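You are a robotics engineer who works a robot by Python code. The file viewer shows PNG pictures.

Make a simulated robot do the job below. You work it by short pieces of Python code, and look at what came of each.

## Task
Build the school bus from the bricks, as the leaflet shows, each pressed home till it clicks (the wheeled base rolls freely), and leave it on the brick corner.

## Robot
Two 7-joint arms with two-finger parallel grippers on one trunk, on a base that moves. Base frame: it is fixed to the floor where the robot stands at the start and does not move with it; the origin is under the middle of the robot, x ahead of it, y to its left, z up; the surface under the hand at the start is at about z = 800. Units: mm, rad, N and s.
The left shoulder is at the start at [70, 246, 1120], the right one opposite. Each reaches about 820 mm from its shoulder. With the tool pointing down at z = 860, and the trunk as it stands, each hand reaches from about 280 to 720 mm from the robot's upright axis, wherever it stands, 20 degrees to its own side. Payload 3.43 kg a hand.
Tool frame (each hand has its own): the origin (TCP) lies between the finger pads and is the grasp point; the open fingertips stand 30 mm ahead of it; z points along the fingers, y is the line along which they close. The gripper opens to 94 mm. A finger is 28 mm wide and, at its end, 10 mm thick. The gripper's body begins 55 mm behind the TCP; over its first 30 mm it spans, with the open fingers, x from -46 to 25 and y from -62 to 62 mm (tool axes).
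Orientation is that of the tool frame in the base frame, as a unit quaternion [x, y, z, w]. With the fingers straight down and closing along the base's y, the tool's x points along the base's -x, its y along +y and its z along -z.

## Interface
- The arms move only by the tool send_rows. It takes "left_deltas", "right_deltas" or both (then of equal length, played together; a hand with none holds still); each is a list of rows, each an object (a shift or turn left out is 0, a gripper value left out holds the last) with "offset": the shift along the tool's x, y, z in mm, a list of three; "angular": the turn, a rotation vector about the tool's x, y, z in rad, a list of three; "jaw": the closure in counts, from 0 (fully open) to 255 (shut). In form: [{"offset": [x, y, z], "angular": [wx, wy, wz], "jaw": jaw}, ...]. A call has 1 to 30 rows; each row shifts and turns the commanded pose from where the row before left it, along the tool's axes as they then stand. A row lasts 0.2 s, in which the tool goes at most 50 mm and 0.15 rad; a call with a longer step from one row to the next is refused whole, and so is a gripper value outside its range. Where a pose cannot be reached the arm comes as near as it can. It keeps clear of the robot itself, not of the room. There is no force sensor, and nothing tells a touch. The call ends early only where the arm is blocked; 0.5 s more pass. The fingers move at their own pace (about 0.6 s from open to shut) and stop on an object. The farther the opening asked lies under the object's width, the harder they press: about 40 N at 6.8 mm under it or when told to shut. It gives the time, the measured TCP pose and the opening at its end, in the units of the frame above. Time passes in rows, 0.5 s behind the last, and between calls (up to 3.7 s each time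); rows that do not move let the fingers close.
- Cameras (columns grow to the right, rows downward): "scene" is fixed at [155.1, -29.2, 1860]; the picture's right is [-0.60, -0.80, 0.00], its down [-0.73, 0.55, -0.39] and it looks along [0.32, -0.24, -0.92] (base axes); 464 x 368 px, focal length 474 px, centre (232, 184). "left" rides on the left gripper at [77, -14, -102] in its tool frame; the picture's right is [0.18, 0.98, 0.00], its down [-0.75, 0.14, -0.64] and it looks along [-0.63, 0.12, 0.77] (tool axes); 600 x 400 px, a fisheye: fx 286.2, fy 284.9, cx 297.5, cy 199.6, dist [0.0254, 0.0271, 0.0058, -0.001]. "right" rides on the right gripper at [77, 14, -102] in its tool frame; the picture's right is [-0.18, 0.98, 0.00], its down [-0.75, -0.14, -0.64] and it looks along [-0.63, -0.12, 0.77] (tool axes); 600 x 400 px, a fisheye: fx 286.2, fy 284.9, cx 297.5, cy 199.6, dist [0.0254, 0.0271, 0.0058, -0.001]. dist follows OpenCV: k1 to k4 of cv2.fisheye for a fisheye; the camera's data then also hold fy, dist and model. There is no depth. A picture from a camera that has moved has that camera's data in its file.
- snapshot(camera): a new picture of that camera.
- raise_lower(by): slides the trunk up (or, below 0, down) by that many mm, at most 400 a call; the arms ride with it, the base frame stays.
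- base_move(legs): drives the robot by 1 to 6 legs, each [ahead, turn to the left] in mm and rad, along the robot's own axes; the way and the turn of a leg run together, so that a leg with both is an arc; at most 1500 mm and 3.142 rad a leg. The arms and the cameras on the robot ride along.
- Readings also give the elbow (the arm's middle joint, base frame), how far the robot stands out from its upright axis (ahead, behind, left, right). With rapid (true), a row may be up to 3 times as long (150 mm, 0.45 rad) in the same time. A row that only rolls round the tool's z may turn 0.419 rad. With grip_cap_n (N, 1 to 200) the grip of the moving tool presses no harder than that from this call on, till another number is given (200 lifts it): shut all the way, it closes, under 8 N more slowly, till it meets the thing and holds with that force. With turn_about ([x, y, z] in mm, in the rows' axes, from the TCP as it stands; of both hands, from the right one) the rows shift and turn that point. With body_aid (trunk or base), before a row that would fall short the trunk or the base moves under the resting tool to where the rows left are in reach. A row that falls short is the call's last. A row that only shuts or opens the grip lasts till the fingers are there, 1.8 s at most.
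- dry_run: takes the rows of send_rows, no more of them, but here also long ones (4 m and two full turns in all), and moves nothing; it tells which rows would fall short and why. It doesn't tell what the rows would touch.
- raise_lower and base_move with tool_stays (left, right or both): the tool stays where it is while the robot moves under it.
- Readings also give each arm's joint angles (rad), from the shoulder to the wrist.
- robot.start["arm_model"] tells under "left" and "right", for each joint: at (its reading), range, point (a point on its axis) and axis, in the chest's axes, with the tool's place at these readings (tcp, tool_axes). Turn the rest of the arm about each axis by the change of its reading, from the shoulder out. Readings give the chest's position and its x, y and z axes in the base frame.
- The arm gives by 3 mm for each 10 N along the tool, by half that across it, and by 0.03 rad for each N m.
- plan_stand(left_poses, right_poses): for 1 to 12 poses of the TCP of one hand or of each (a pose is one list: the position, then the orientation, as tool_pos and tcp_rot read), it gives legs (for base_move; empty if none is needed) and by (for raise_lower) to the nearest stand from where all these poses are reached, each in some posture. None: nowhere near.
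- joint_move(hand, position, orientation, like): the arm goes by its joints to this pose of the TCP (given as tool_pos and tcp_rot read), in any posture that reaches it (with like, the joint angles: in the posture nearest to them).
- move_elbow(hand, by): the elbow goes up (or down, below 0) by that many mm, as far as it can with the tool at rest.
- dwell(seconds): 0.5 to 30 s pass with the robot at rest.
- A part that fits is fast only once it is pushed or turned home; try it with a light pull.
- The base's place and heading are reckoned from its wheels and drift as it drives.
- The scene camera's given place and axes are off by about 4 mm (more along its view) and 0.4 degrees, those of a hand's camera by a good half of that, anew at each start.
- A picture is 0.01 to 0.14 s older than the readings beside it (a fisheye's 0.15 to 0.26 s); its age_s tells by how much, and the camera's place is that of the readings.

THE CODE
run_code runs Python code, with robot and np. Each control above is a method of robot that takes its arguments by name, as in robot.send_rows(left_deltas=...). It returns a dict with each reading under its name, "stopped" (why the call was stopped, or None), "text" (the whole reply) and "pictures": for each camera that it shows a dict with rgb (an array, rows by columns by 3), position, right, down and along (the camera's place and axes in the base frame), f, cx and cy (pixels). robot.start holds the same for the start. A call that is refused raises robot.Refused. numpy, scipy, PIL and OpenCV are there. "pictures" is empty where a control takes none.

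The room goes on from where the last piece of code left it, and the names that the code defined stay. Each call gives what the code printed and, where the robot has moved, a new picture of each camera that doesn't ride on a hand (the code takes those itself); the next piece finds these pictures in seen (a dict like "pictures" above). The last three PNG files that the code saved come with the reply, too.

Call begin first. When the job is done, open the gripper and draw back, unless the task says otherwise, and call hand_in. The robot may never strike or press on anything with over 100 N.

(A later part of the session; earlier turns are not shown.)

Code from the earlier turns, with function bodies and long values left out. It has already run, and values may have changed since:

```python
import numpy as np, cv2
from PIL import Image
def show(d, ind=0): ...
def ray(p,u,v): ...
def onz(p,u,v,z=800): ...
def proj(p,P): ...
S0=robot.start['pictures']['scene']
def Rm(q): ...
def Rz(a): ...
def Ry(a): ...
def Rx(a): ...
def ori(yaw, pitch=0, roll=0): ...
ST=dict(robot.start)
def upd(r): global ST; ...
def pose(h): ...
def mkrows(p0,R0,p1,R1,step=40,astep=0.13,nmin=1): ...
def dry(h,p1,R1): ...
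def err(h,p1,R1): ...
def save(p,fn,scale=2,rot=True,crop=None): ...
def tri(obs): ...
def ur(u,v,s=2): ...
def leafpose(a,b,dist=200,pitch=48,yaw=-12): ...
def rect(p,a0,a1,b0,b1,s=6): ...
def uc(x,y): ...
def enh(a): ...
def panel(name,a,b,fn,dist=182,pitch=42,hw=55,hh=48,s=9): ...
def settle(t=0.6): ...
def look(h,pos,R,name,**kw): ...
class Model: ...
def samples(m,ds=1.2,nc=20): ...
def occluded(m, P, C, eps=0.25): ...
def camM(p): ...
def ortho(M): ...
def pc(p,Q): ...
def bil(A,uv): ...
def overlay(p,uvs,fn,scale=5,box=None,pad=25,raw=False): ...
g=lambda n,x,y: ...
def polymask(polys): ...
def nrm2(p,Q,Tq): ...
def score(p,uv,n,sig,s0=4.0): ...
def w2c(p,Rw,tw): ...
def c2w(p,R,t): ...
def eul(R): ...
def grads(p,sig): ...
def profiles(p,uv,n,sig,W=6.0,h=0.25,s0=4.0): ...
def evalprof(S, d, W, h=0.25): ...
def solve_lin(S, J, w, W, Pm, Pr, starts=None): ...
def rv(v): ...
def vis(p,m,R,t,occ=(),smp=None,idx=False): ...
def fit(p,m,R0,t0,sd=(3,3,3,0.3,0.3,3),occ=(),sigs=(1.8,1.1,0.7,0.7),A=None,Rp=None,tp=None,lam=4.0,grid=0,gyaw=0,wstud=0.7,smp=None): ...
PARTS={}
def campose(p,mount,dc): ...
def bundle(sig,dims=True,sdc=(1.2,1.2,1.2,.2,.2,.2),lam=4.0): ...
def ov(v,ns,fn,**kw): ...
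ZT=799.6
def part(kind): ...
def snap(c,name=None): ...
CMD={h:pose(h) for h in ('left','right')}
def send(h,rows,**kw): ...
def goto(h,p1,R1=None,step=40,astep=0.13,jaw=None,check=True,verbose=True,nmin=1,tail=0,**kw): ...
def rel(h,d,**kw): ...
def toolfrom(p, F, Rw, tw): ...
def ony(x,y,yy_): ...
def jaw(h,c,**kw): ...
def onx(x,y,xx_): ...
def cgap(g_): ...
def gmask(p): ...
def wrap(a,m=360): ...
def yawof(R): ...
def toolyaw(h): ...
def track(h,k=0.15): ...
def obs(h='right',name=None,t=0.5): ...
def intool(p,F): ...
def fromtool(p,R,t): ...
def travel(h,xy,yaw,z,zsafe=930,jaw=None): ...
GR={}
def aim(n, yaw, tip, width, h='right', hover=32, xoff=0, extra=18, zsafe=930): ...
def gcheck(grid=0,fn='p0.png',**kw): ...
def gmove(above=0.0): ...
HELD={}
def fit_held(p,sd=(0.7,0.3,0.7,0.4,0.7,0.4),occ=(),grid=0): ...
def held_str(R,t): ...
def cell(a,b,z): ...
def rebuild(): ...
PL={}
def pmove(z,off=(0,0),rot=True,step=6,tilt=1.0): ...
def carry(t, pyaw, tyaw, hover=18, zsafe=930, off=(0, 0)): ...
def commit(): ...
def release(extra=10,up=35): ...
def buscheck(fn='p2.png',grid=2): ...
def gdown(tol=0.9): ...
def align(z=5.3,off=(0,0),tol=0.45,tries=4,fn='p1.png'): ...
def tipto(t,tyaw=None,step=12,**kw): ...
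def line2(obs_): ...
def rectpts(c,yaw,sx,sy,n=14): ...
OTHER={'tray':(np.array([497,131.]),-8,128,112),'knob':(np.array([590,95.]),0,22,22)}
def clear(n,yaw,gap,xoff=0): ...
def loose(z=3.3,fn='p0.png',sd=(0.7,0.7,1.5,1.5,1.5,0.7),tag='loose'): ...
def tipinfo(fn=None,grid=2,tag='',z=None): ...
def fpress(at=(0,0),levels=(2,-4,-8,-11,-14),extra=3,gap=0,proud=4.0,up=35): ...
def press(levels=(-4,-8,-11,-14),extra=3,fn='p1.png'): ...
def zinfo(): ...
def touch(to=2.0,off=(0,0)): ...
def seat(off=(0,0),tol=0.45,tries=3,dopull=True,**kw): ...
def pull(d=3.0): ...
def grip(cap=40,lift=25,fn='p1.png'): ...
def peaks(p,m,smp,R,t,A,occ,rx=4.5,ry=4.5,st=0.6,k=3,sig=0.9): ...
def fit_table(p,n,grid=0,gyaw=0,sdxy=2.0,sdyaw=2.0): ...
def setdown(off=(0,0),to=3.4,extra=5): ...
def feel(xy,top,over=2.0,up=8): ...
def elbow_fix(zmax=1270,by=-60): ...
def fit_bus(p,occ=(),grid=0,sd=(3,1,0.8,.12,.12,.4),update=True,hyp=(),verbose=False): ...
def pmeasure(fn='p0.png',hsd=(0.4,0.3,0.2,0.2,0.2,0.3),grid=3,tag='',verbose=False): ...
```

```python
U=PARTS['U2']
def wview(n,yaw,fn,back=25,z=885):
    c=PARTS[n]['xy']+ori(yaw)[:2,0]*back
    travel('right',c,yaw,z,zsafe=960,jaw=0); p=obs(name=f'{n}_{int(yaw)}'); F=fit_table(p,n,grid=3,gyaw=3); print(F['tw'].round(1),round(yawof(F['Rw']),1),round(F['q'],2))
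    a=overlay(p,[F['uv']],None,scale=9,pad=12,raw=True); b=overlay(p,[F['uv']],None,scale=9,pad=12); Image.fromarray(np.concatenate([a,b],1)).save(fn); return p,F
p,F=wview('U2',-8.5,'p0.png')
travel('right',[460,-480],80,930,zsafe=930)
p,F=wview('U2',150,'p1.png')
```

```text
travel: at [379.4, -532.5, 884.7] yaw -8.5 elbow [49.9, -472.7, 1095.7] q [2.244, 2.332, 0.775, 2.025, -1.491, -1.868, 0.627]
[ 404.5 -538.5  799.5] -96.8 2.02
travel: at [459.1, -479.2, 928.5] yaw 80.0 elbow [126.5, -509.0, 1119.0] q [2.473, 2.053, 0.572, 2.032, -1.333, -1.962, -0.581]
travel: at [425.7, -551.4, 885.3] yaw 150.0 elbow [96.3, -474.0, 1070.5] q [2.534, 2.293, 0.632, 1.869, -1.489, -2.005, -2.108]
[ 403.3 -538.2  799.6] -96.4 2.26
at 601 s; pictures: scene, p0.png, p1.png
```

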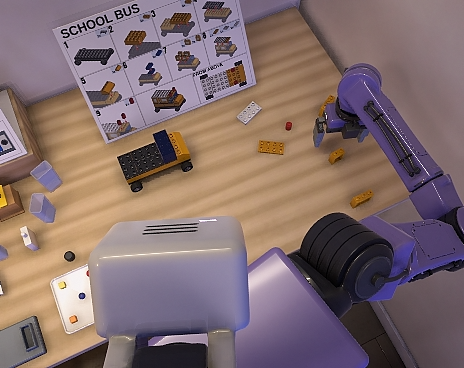

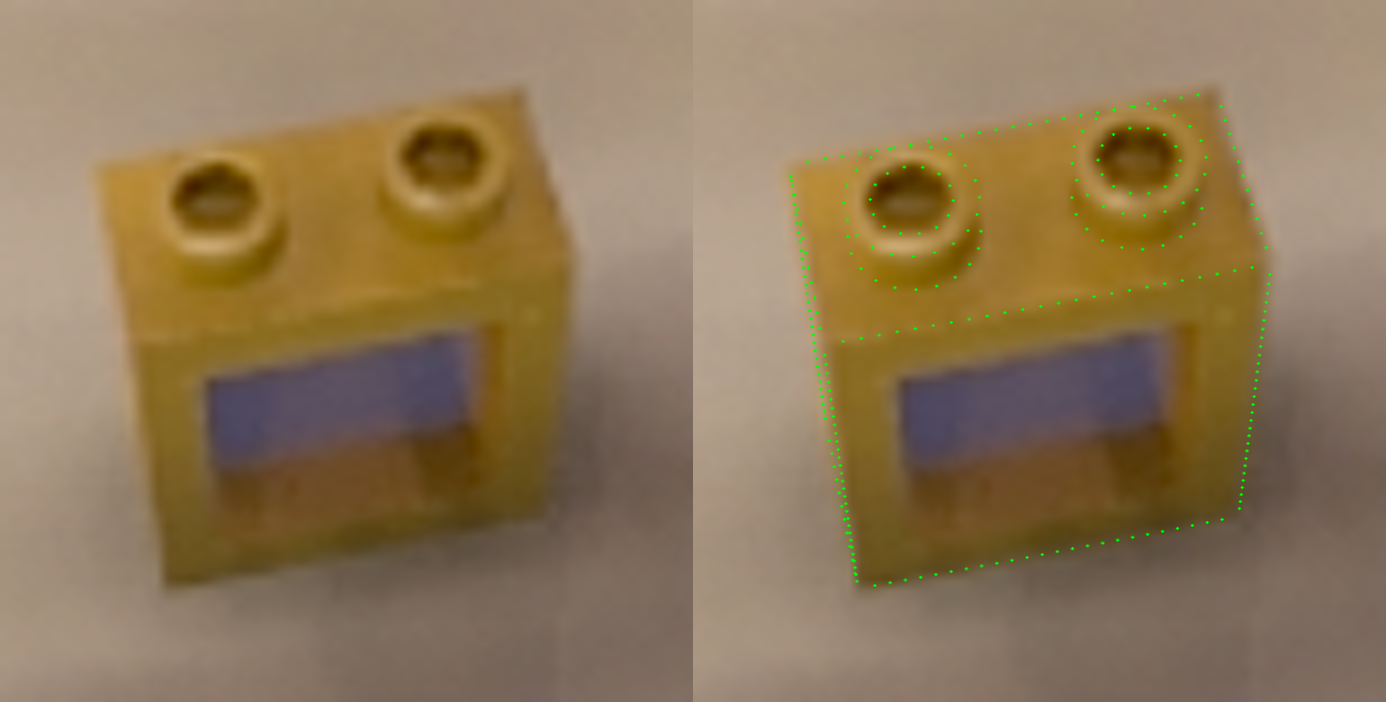

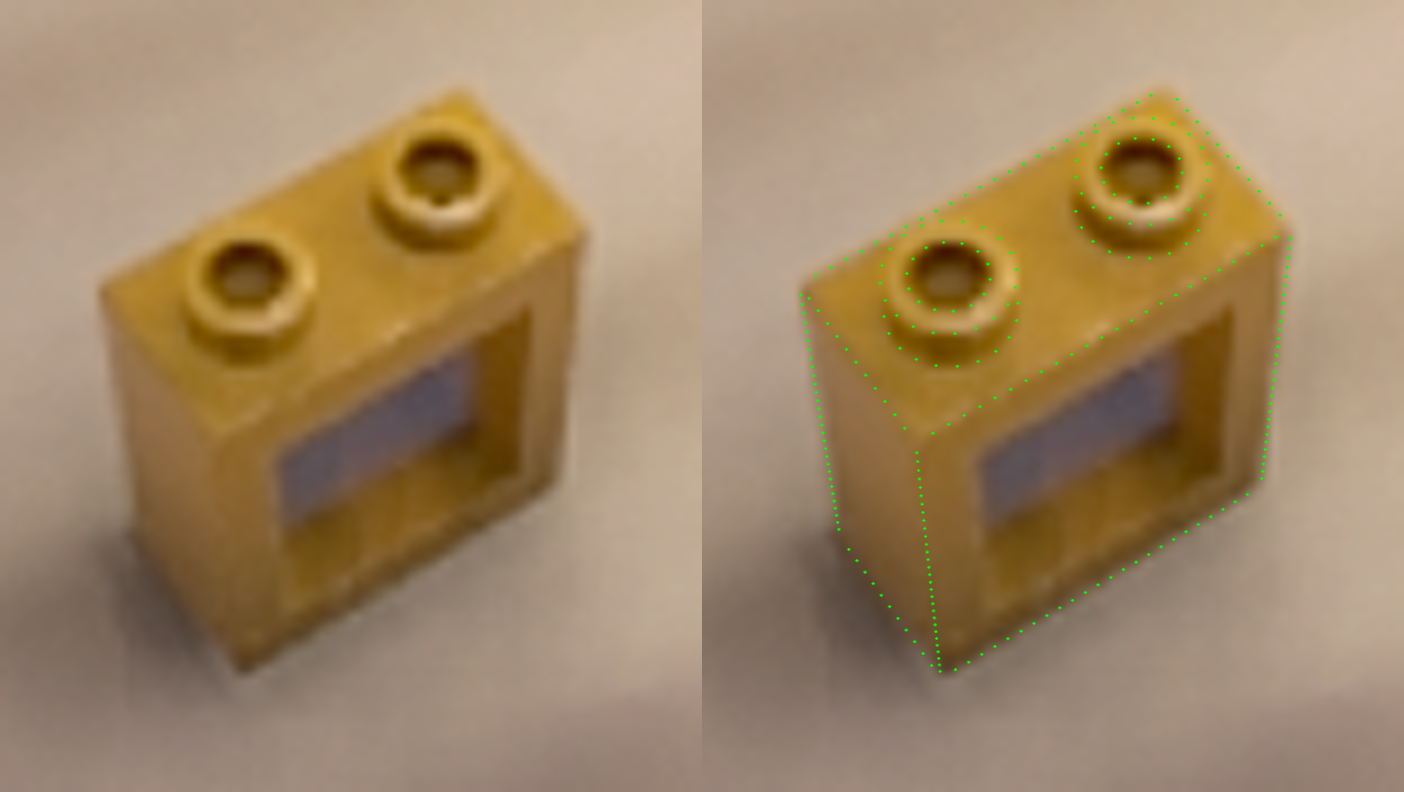

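```python
PARTS['U2'].update(xy=np.array([403.9,-538.4]),yaw=-96.6)
F=aim('U2',83.4,20,16,extra=18,hover=36,zsafe=900)
gmove(above=10); gcheck(); gdown(tol=0.8); F=grip()
```

```text
travel: at [404.5, -538.6, 884.9] yaw 83.4 elbow [75.1, -474.8, 1082.3] q [2.393, 2.306, 0.698, 1.955, -1.482, -1.944, -0.941]
U2 world [ 404.8 -537.8  799.6] -96.2 q 1.89 n 284 | in tool [-1.13  0.58 85.14] to go [ -0.42   1.21 -35.14] dyaw 0.58
U2 world [ 403.5 -537.6  799.6] -96.1 q 2.11 n 284 | in tool [-0.33 -0.07 61.48] to go [  0.11   0.35 -11.48] dyaw -0.03
U2 world [ 403.6 -538.6  799.2] -96.3 q 2.07 n 282 | in tool [-0.09  0.14 49.72] to go [-0.13  0.1   0.28] dyaw -0.12
gap 14.7 14.7
held free t [-0.05  0.01 49.73] rot [ 0.01  0.35 -0.25] q 2.2
held t [-0.2  -0.03 49.68] rot [ 0.01  0.06 -0.05] q 2.18 n 114 gap 14.7
at 610 s; pictures: scene, p0.png, p1.png
```

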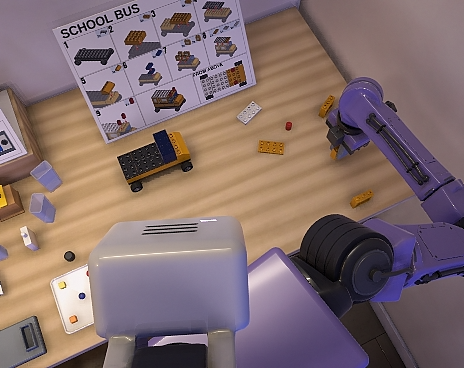

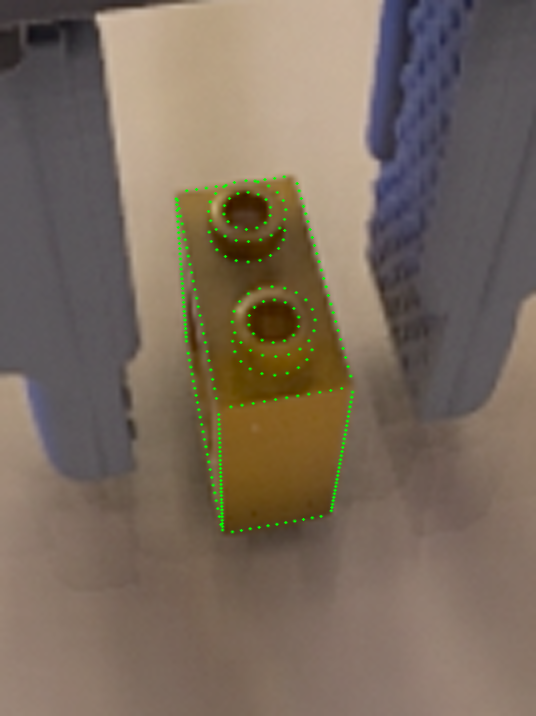

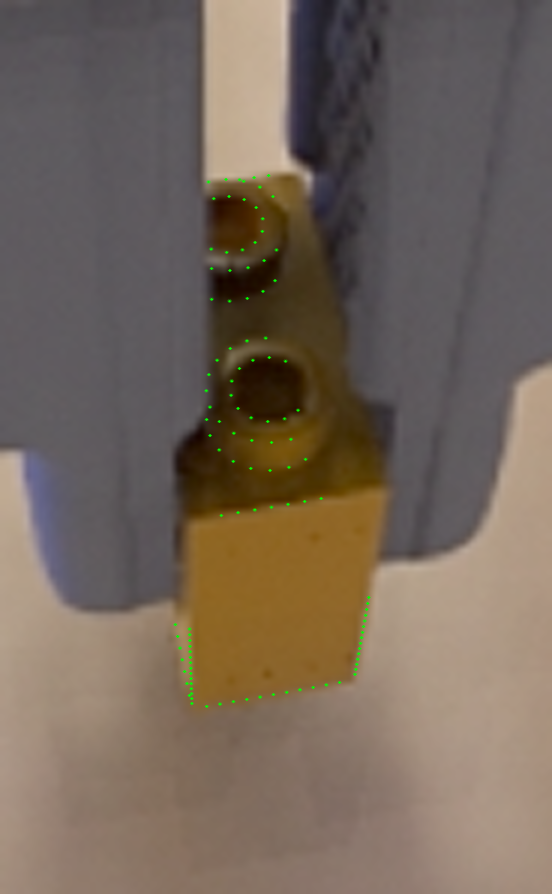

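```python
carry(cell(1,3.5,25.6),0,77.5,hover=20,zsafe=975); pmeasure(fn='p0.png')
pmove(9,tilt=0.5); pmeasure(fn='p2.png')
```

```text
travel: at [694.6, -116.3, 926.8] yaw 77.5 elbow [464.0, -307.0, 1261.3] q [1.735, 0.309, 0.932, 1.241, -0.843, -1.278, -0.209]
 err [-0.55  1.26 19.7 ] rot [ 0.26 -0.34  0.22] | held t [-0.01 -0.01 49.66] rot [ 0.01  0.18 -0.03] q 2.25 | bus [ 656.  -175.8  832. ] -102.43 q 2.22 n 1268 | give -0.30 gap 14.7
 err [ 0.79 -0.67  9.33] rot [-0.24 -0.14 -0.25] | held t [ 0.01 -0.   49.65] rot [-0.02  0.18 -0.02] q 2.20 | bus [ 655.6 -175.1  831.4] -102.42 q 2.19 n 1268 | give 0.02 gap 14.7
at 618 s; pictures: scene, p0.png, p2.png
```

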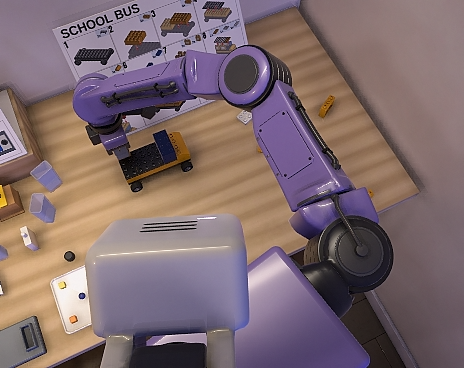

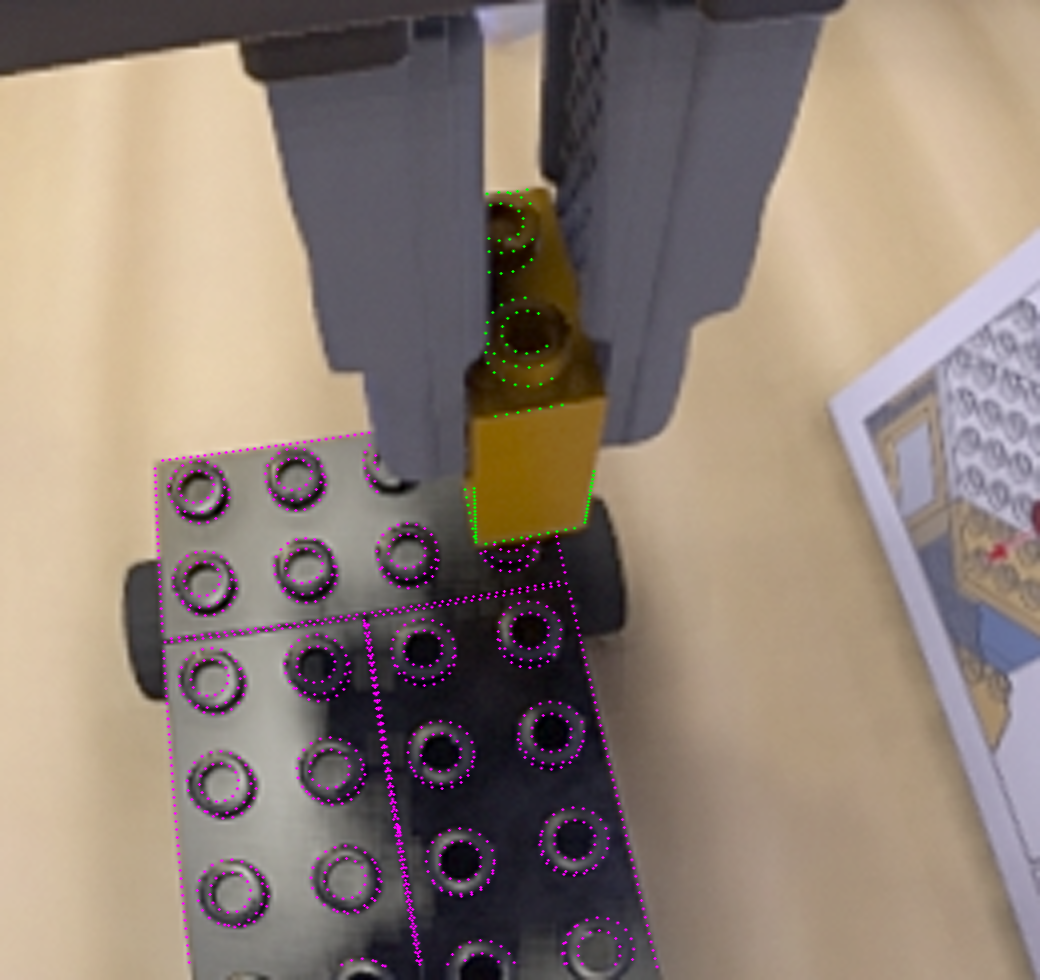

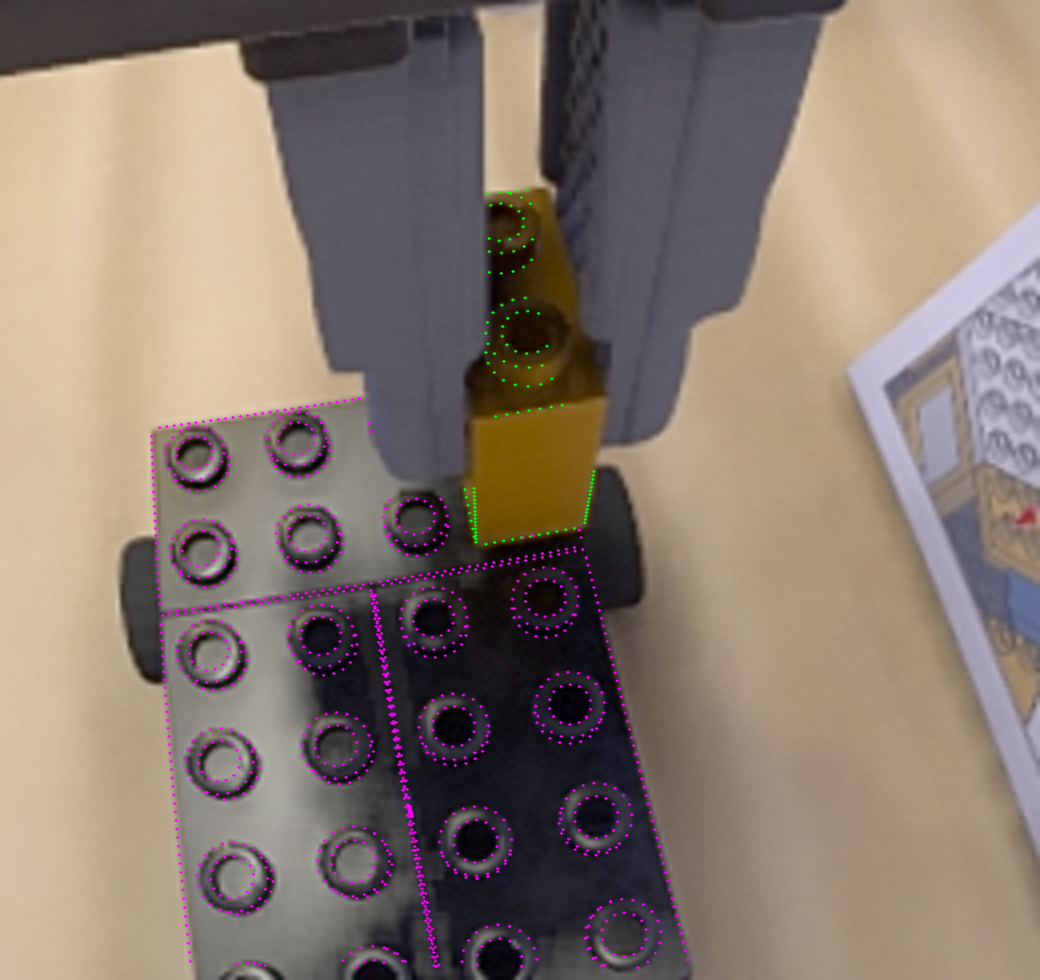

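```python
if seat(dopull=False,levels=(-1,-3,-5.5,-8,-11),extra=3):
    release(extra=6,up=35); loose(z=0,fn='p2.png')
```

```text
align err [-0.33 -0.16  6.32] rot [-0.29 -0.14 -0.29] | held t [ 0.    0.03 49.65] rot [-0.02  0.18  0.  ] q 2.21 | bus [ 655.6 -176.8  831.4] -102.52 q 2.15 n 1238 | give 1.04 gap 14.7
touch cmd 2.0 read 3.1 err [-0.05 -0.01  2.92] rot [-0.15 -0.06  0.08] | held t [-0.03  0.03 49.65] rot [-0.02  0.17  0.01] q 2.20 | bus [ 656.4 -176.4  831.3] -102.40 q 2.20 n 1242 | give 1.97 gap 14.7
press cmd -1.0 read 0.3 err [0.02 0.05 0.6 ] rot [-0.34 -0.26  0.1 ] | held t [ 0.05  0.05 49.67] rot [-0.03  0.34 -0.01] q 2.10 | bus [ 655.8 -176.8  830.9] -102.40 q 2.19 n 1238 | give 2.65 gap 14.7
extra cmd -4.0 read 1.3 err [-0.04 -0.03 -0.03] rot [-0.24 -0.28  0.17] | held t [ 0.04  0.06 49.66] rot [-0.04  0.35 -0.  ] q 2.11 | bus [ 655.8 -175.9  831.6] -102.46 q 2.22 n 1236 | give 5.02 gap 14.7
eased cmd -0.3 read 0.1 err [-0.07 -0.02 -0.02] rot [-0.26 -0.28  0.18] | held t [ 0.03  0.05 49.66] rot [-0.05  0.33  0.01] q 2.09 | bus [ 655.6 -176.9  831.4] -102.47 q 2.22 n 1235 | give 1.29 gap 14.7
loose err [0.4  0.25 0.67] rot [ 0.2  -0.2  -0.37] q [2.31, 2.3] 255 | bus [ 656.1 -175.5  831.1] -102.4 2.35
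at 626 s; pictures: scene, p1.png, p2.png
```

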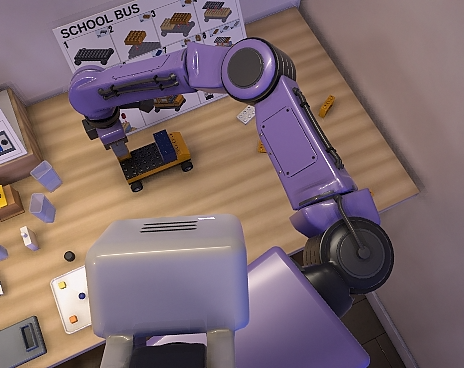

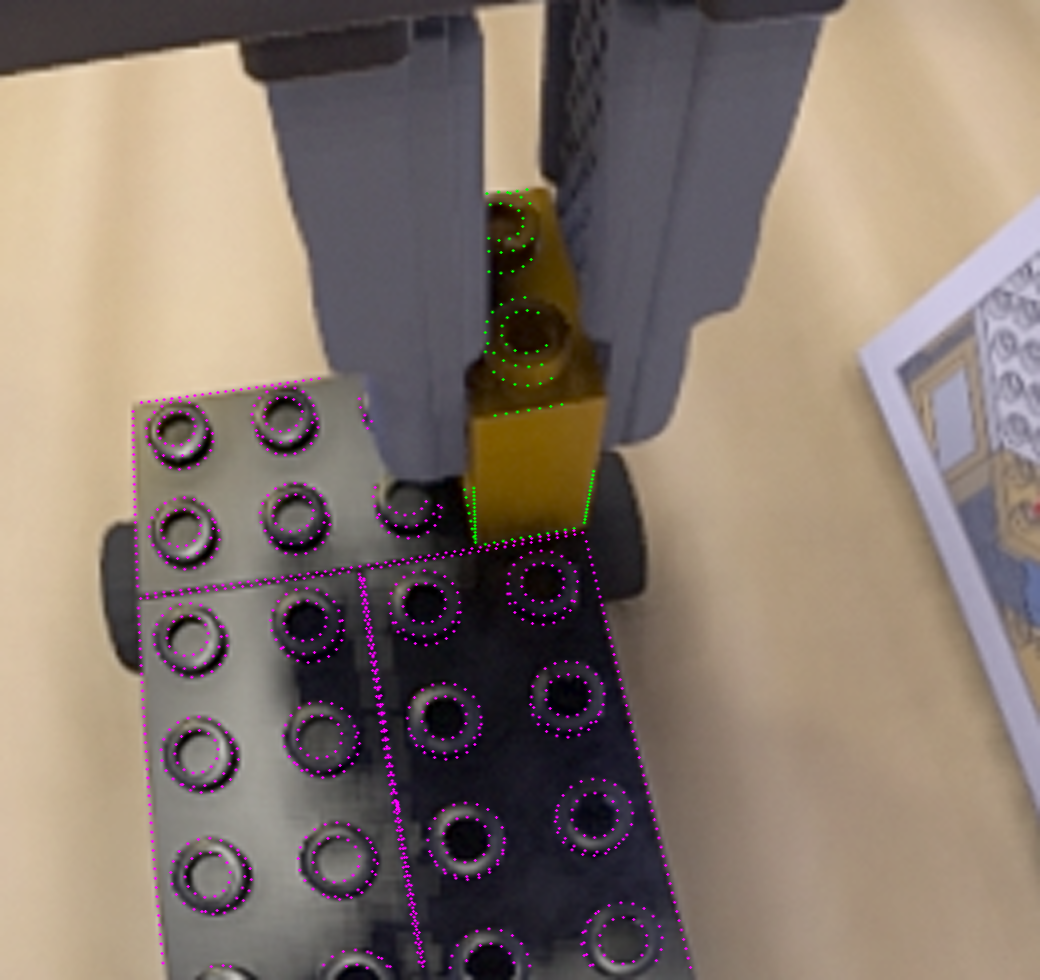

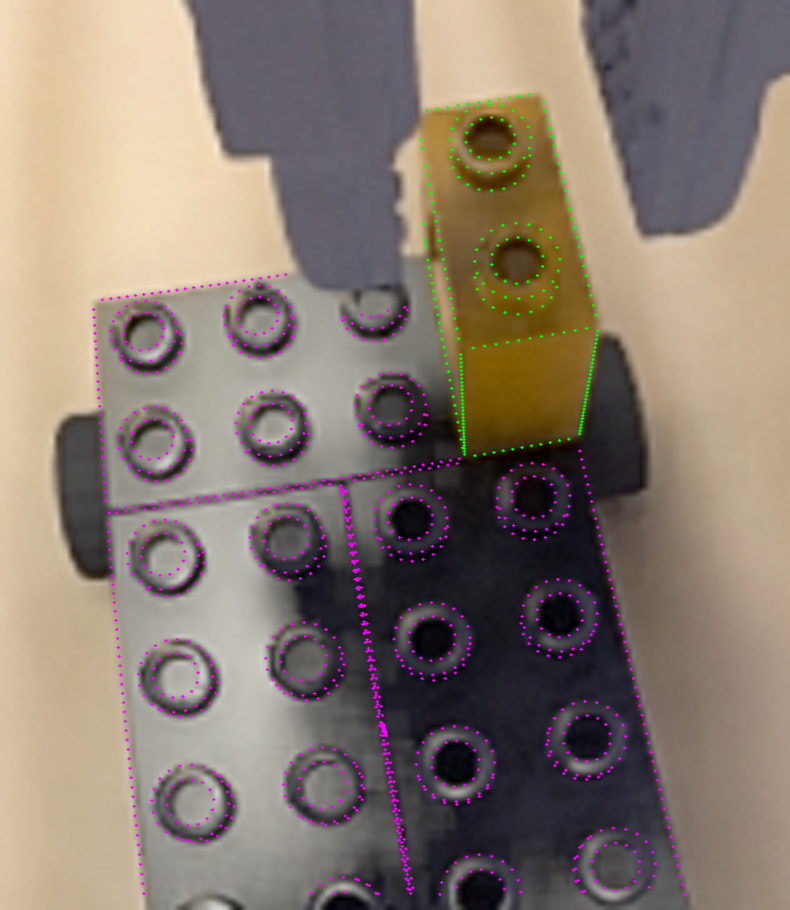

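```python
commit(); OTHER['tray']=(np.array([493,132.]),-11,126,114); print(clear('U1',67.1,34))
F=aim('U1',67.1,20,16,extra=18,hover=36,zsafe=965)
gmove(above=10); gcheck(); gdown(tol=0.8); F=grip()
carry(cell(1,0.5,25.6),0,77.5,hover=20,zsafe=975); pmeasure(fn='p2.png')
pmove(9,tilt=0.5); pmeasure(fn='p2.png')
```

```text
placed ['Y2', 'Y1', 'Y5', 'Y4', 'Y3', 'K3', 'K4', 'K2', 'K1', 'SL', 'B2', 'B1', 'U2']
[(20.1, 'tray'), (56.9, 'R1'), (101.7, 'knob')]
travel: at [451.2, 38.1, 886.8] yaw 67.1 elbow [454.8, -197.4, 1316.3] q [1.923, -0.089, 0.831, 1.852, -1.122, -0.885, 0.773]
U1 world [451.3  38.9 799.5] -112.6 q 1.69 n 284 | in tool [-1.03  0.94 87.3 ] to go [ -0.42   1.3  -37.3 ] dyaw 0.32
U1 world [452.   39.2 799.3] -113.0 q 1.99 n 284 | in tool [ 0.41  0.29 60.21] to go [ -0.4   -0.28 -10.21] dyaw -0.19
U1 world [452.1  40.  799.5] -113.1 q 2.17 n 282 | in tool [-0.62 -0.01 49.57] to go [0.24 0.57 0.43] dyaw -0.36
gap 14.8 14.7
held free t [-0.25 -0.13 49.33] rot [-0.29  0.22  0.17] q 1.68
held t [-0.48 -0.15 49.52] rot [-0.05  0.03  0.  ] q 1.67 n 109 gap 14.7
travel: at [646.0, -110.5, 927.0] yaw 77.5 elbow [454.3, -331.8, 1285.9] q [1.822, 0.37, 0.878, 1.492, -0.918, -1.187, -0.077]
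 err [ 2.12  1.5  20.35] rot [ 0.31  0.04 -0.16] | held t [-0.25 -0.17 49.46] rot [-0.07  0.16 -0.01] q 2.45 | bus [ 655.6 -175.6  831.8] -102.49 q 2.16 n 2110 | give 0.27 gap 14.7
 err [-0.37 -0.35  8.48] rot [ 0.2  -0.11  0.23] | held t [-0.27 -0.3  49.48] rot [-0.02  0.15 -0.04] q 2.31 | bus [ 656.1 -176.4  831.4] -102.36 q 2.17 n 2036 | give -0.23 gap 14.7
at 642 s; pictures: scene, p0.png, p1.png, p2.png
```

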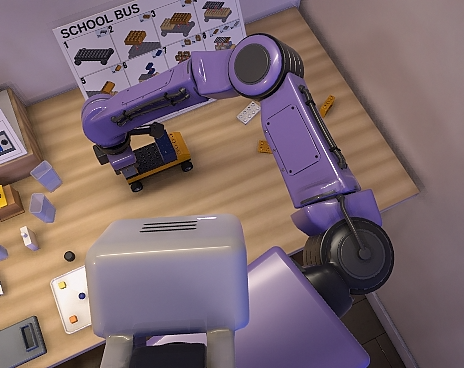

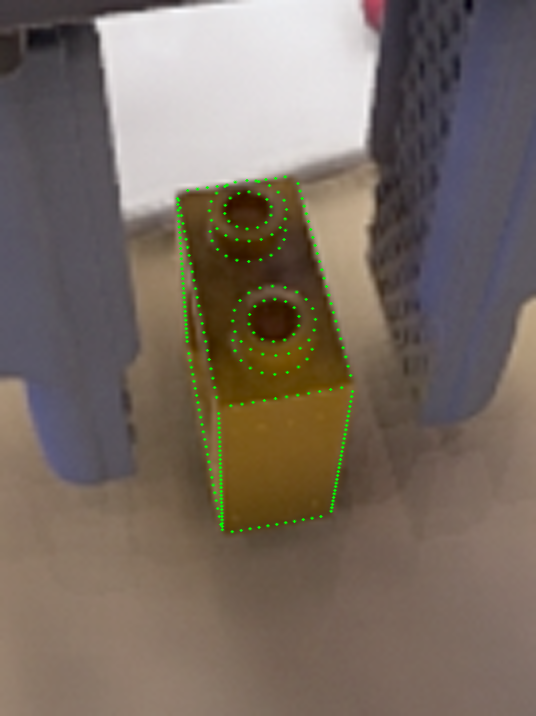

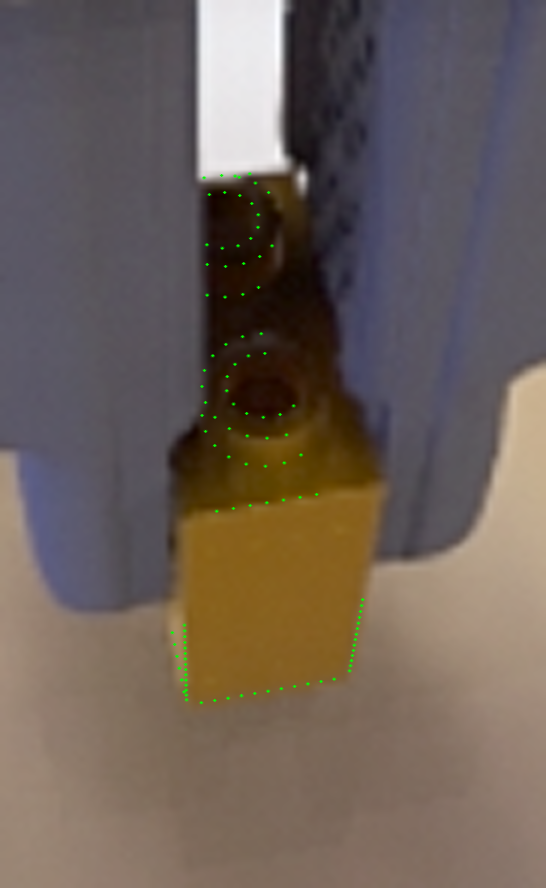

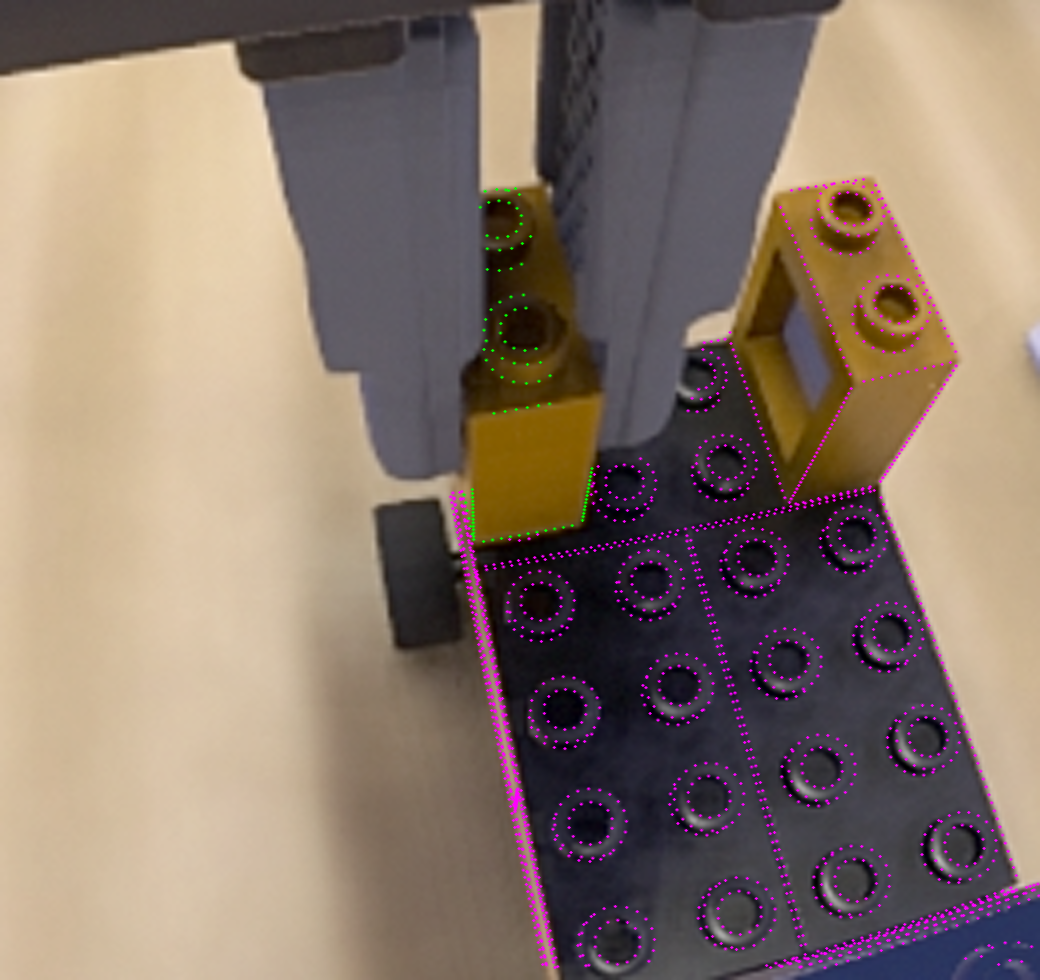

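```python
if seat(dopull=False,levels=(-2,-4.5,-7,-10),extra=3.5):
    release(extra=6,up=35); loose(z=0,fn='p2.png'); commit()
```

```text
align err [-0.29  0.43  5.17] rot [ 0.06 -0.09 -0.3 ] | held t [-0.28 -0.18 49.47] rot [-0.07  0.14 -0.02] q 2.36 | bus [ 656.2 -177.   831.6] -102.39 q 2.14 n 2013 | give -0.36 gap 14.7
touch cmd 2.0 read 3.0 err [-0.39  0.12  2.56] rot [ 0.14 -0.08 -0.35] | held t [-0.29 -0.27 49.48] rot [-0.04  0.13 -0.04] q 2.23 | bus [ 655.9 -176.8  832.1] -102.24 q 2.25 n 2013 | give 0.20 gap 14.7
press cmd -2.0 read 1.9 err [-0.29  0.17  1.71] rot [ 0.2  -0.33 -0.36] | held t [-0.19 -0.28 49.47] rot [-0.    0.32 -0.04] q 2.15 | bus [ 655.4 -176.7  831.9] -102.28 q 2.13 n 2010 | give 3.34 gap 14.7
press cmd -4.5 read -2.7 err [-0.36  0.18 -0.91] rot [ 0.17 -0.16 -0.34] | held t [-0.26 -0.31 49.48] rot [ 0.    0.25 -0.03] q 2.11 | bus [ 655.7 -175.4  831.8] -102.31 q 2.21 n 2004 | give 3.23 gap 14.7
extra cmd -8.0 read -1.3 err [-0.37  0.18 -0.94] rot [ 0.23 -0.18 -0.35] | held t [-0.26 -0.3  49.49] rot [ 0.01  0.26 -0.04] q 2.14 | bus [ 655.8 -174.6  832.3] -102.29 q 2.22 n 2000 | give 6.72 gap 14.7
eased cmd -1.2 read -1.3 err [-0.35  0.16 -0.9 ] rot [ 0.14 -0.19 -0.32] | held t [-0.26 -0.28 49.49] rot [ 0.01  0.26 -0.04] q 2.14 | bus [ 655.8 -174.8  832.3] -102.31 q 2.23 n 2004 | give -0.09 gap 14.7
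loose err [ 0.26 -0.17  0.02] rot [ 0.06 -0.26  0.18] q [2.37, 2.36] 242 | bus [ 656.2 -173.8  830.9] -102.28 2.12
placed ['Y2', 'Y1', 'Y5', 'Y4', 'Y3', 'K3', 'K4', 'K2', 'K1', 'SL', 'B2', 'B1', 'U2', 'U1']
at 652 s; pictures: scene, p1.png, p2.png
```

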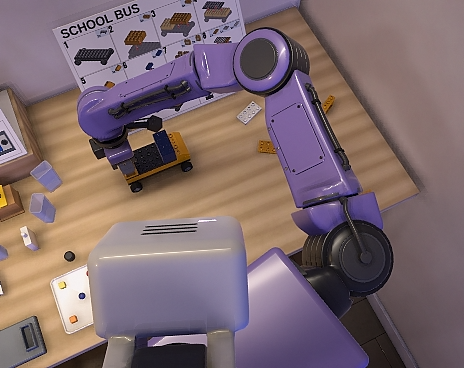

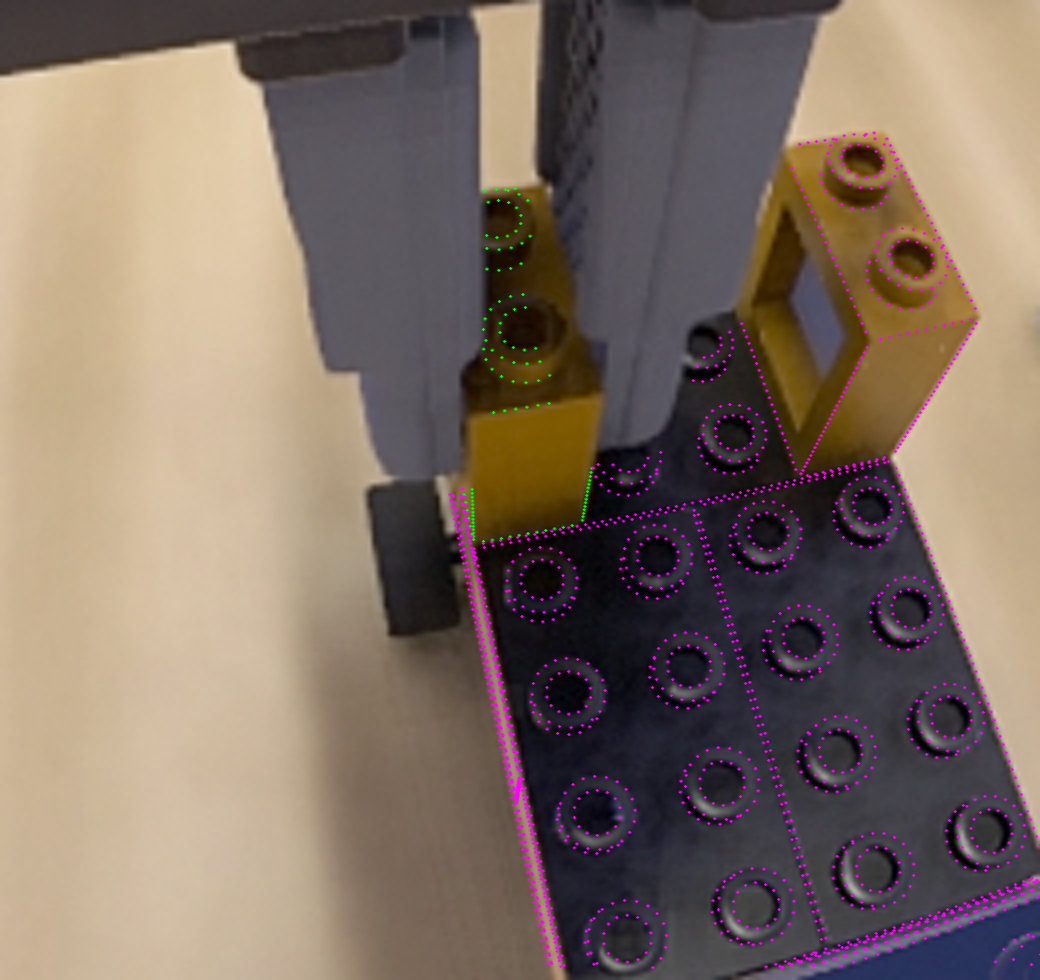

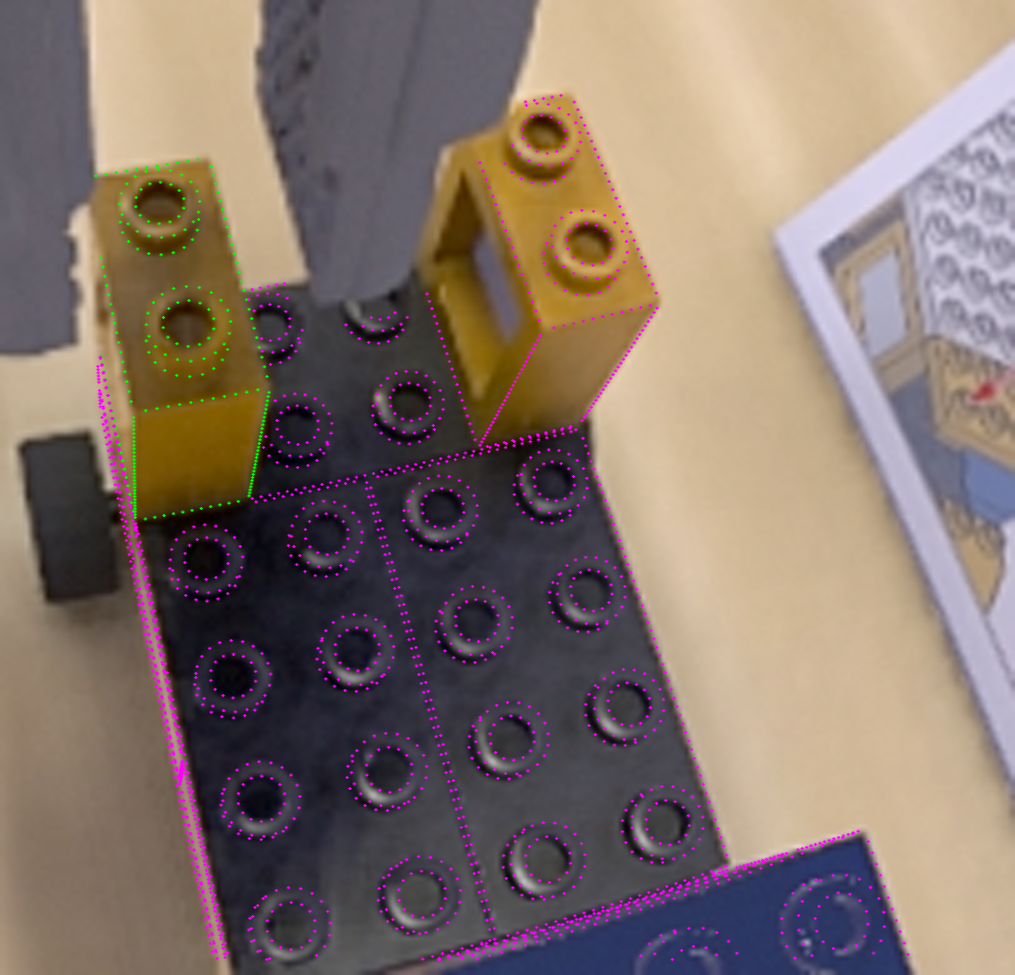

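```python
print(clear('T1',-71.4,34))
PARTS['T1'].update(xy=np.array([525.0,-613.0]),yaw=108.6)
travel('right',[540,-480],-30,965,zsafe=965,jaw=cgap(34))
F=aim('T1',-71.4,20,16,extra=18,hover=36,zsafe=930); print(ST['stands out'])
gmove(above=10); gcheck(); gdown(tol=0.8); F=grip()
```

```text
[(77.3, 'R2'), (126.6, 'YP'), (130.4, 'W24')]
travel: at [540.3, -479.6, 966.5] yaw -30.0 elbow [248.9, -516.4, 1314.7] q [2.761, 1.196, -0.073, 1.803, -0.958, -1.232, 1.086]
travel: at [524.0, -612.3, 885.5] yaw -71.4 elbow [266.1, -522.6, 1269.7] q [2.332, 1.262, 0.068, 1.344, -0.813, -1.068, 1.285]
T1 world [ 524.4 -614.   799.4] 108.4 q 1.59 n 371 | in tool [-0.84  0.27 86.04] to go [  0.49  -0.64 -36.04] dyaw -0.42
[466.0, 272.0, 581.0, 665.0]
T1 world [ 524.  -614.6  799.3] 108.5 q 1.63 n 368 | in tool [ 1.66 -1.22 60.96] to go [ -1.69   1.19 -10.96] dyaw 0.21
T1 world [ 524.  -614.   799.3] 108.7 q 1.63 n 366 | in tool [-0.86 -0.78 49.68] to go [-0.47 -1.06  0.32] dyaw 0.31
T1 world [ 525.4 -613.1  799.5] 108.6 q 1.57 n 366 | in tool [-0.2  -0.03 49.68] to go [ 0.03 -0.2   0.31] dyaw -0.2
gap 14.2 14.2
held free t [-0.13 -0.23 49.38] rot [ 0.34 -0.1   0.17] q 1.4
held t [-0.2  -0.09 49.63] rot [ 0.04 -0.01 -0.02] q 1.39 n 168 gap 14.2
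at 667 s; pictures: scene, p0.png, p1.png
```

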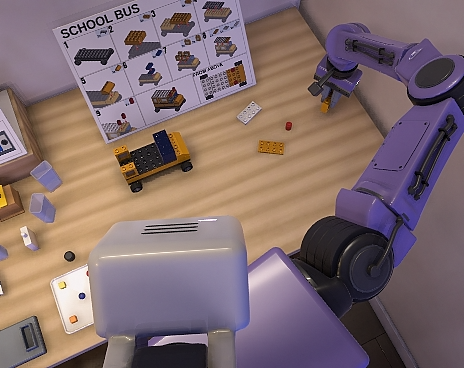

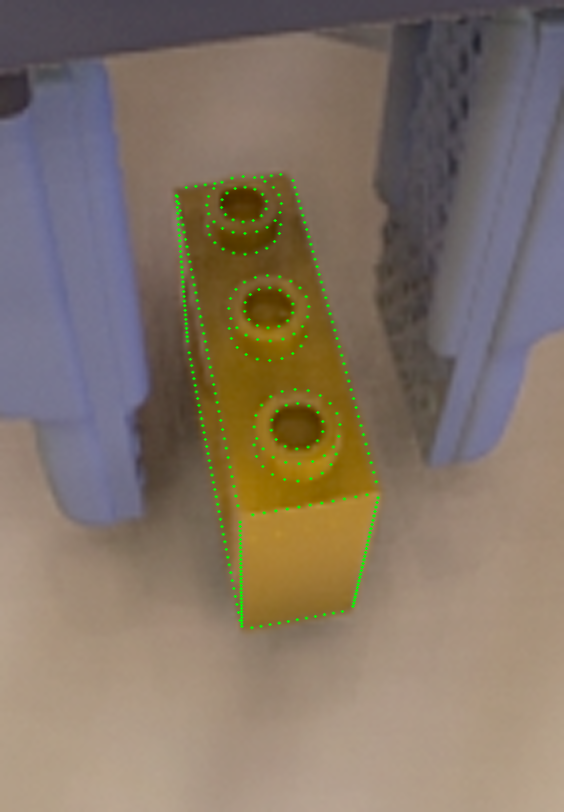

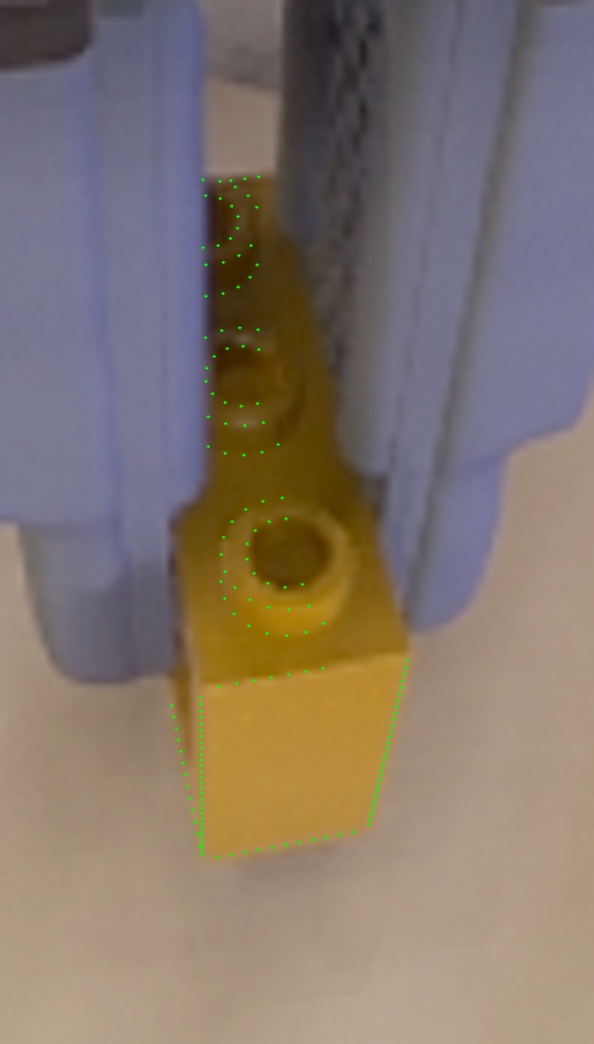

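```python
goto('right',CMD['right'][0]+[0,0,50],verbose=False); goto('right',[545,-480,975],ori(-30),verbose=False)
carry(cell(4.5,3.5,25.6),0,77.5,hover=50,off=(-3,0),zsafe=975); PL['occ']=True; pmeasure(fn='p0.png')
pmove(30,off=(-2.8,0),tilt=0.5); pmeasure(fn=None)
pmove(10,off=(-2.0,0),tilt=0); pmeasure(fn='p2.png')
```

```text
travel: at [680.6, -170.2, 955.3] yaw 77.7 elbow [442.6, -358.5, 1290.0] q [1.874, 0.475, 0.878, 1.417, -0.819, -1.286, -0.244]
 err [-2.4   0.56 48.91] rot [ 0.45  0.14 -0.09] | held t [-0.07 -0.09 49.55] rot [0.06 0.02 0.  ] q 2.16 | bus [ 655.4 -175.3  831.4] -102.22 q 2.12 n 1939 | give -0.92 gap 14.2
 err [-2.86  1.19 30.01] rot [ 0.11 -0.24 -0.15] | held t [-0.2  -0.03 49.56] rot [ 0.04 -0.05  0.12] q 2.16 | bus [ 655.7 -176.4  831.7] -102.30 q 2.19 n 1829 | give -0.90 gap 14.2
 err [-1.74  0.05 10.83] rot [ 0.04 -0.27 -0.11] | held t [-0.24 -0.02 49.56] rot [ 0.03 -0.06  0.05] q 1.85 | bus [ 654.5 -175.4  830.7] -102.25 q 2.20 n 1676 | give -0.07 gap 14.2
at 679 s; pictures: scene, p0.png, p2.png
```

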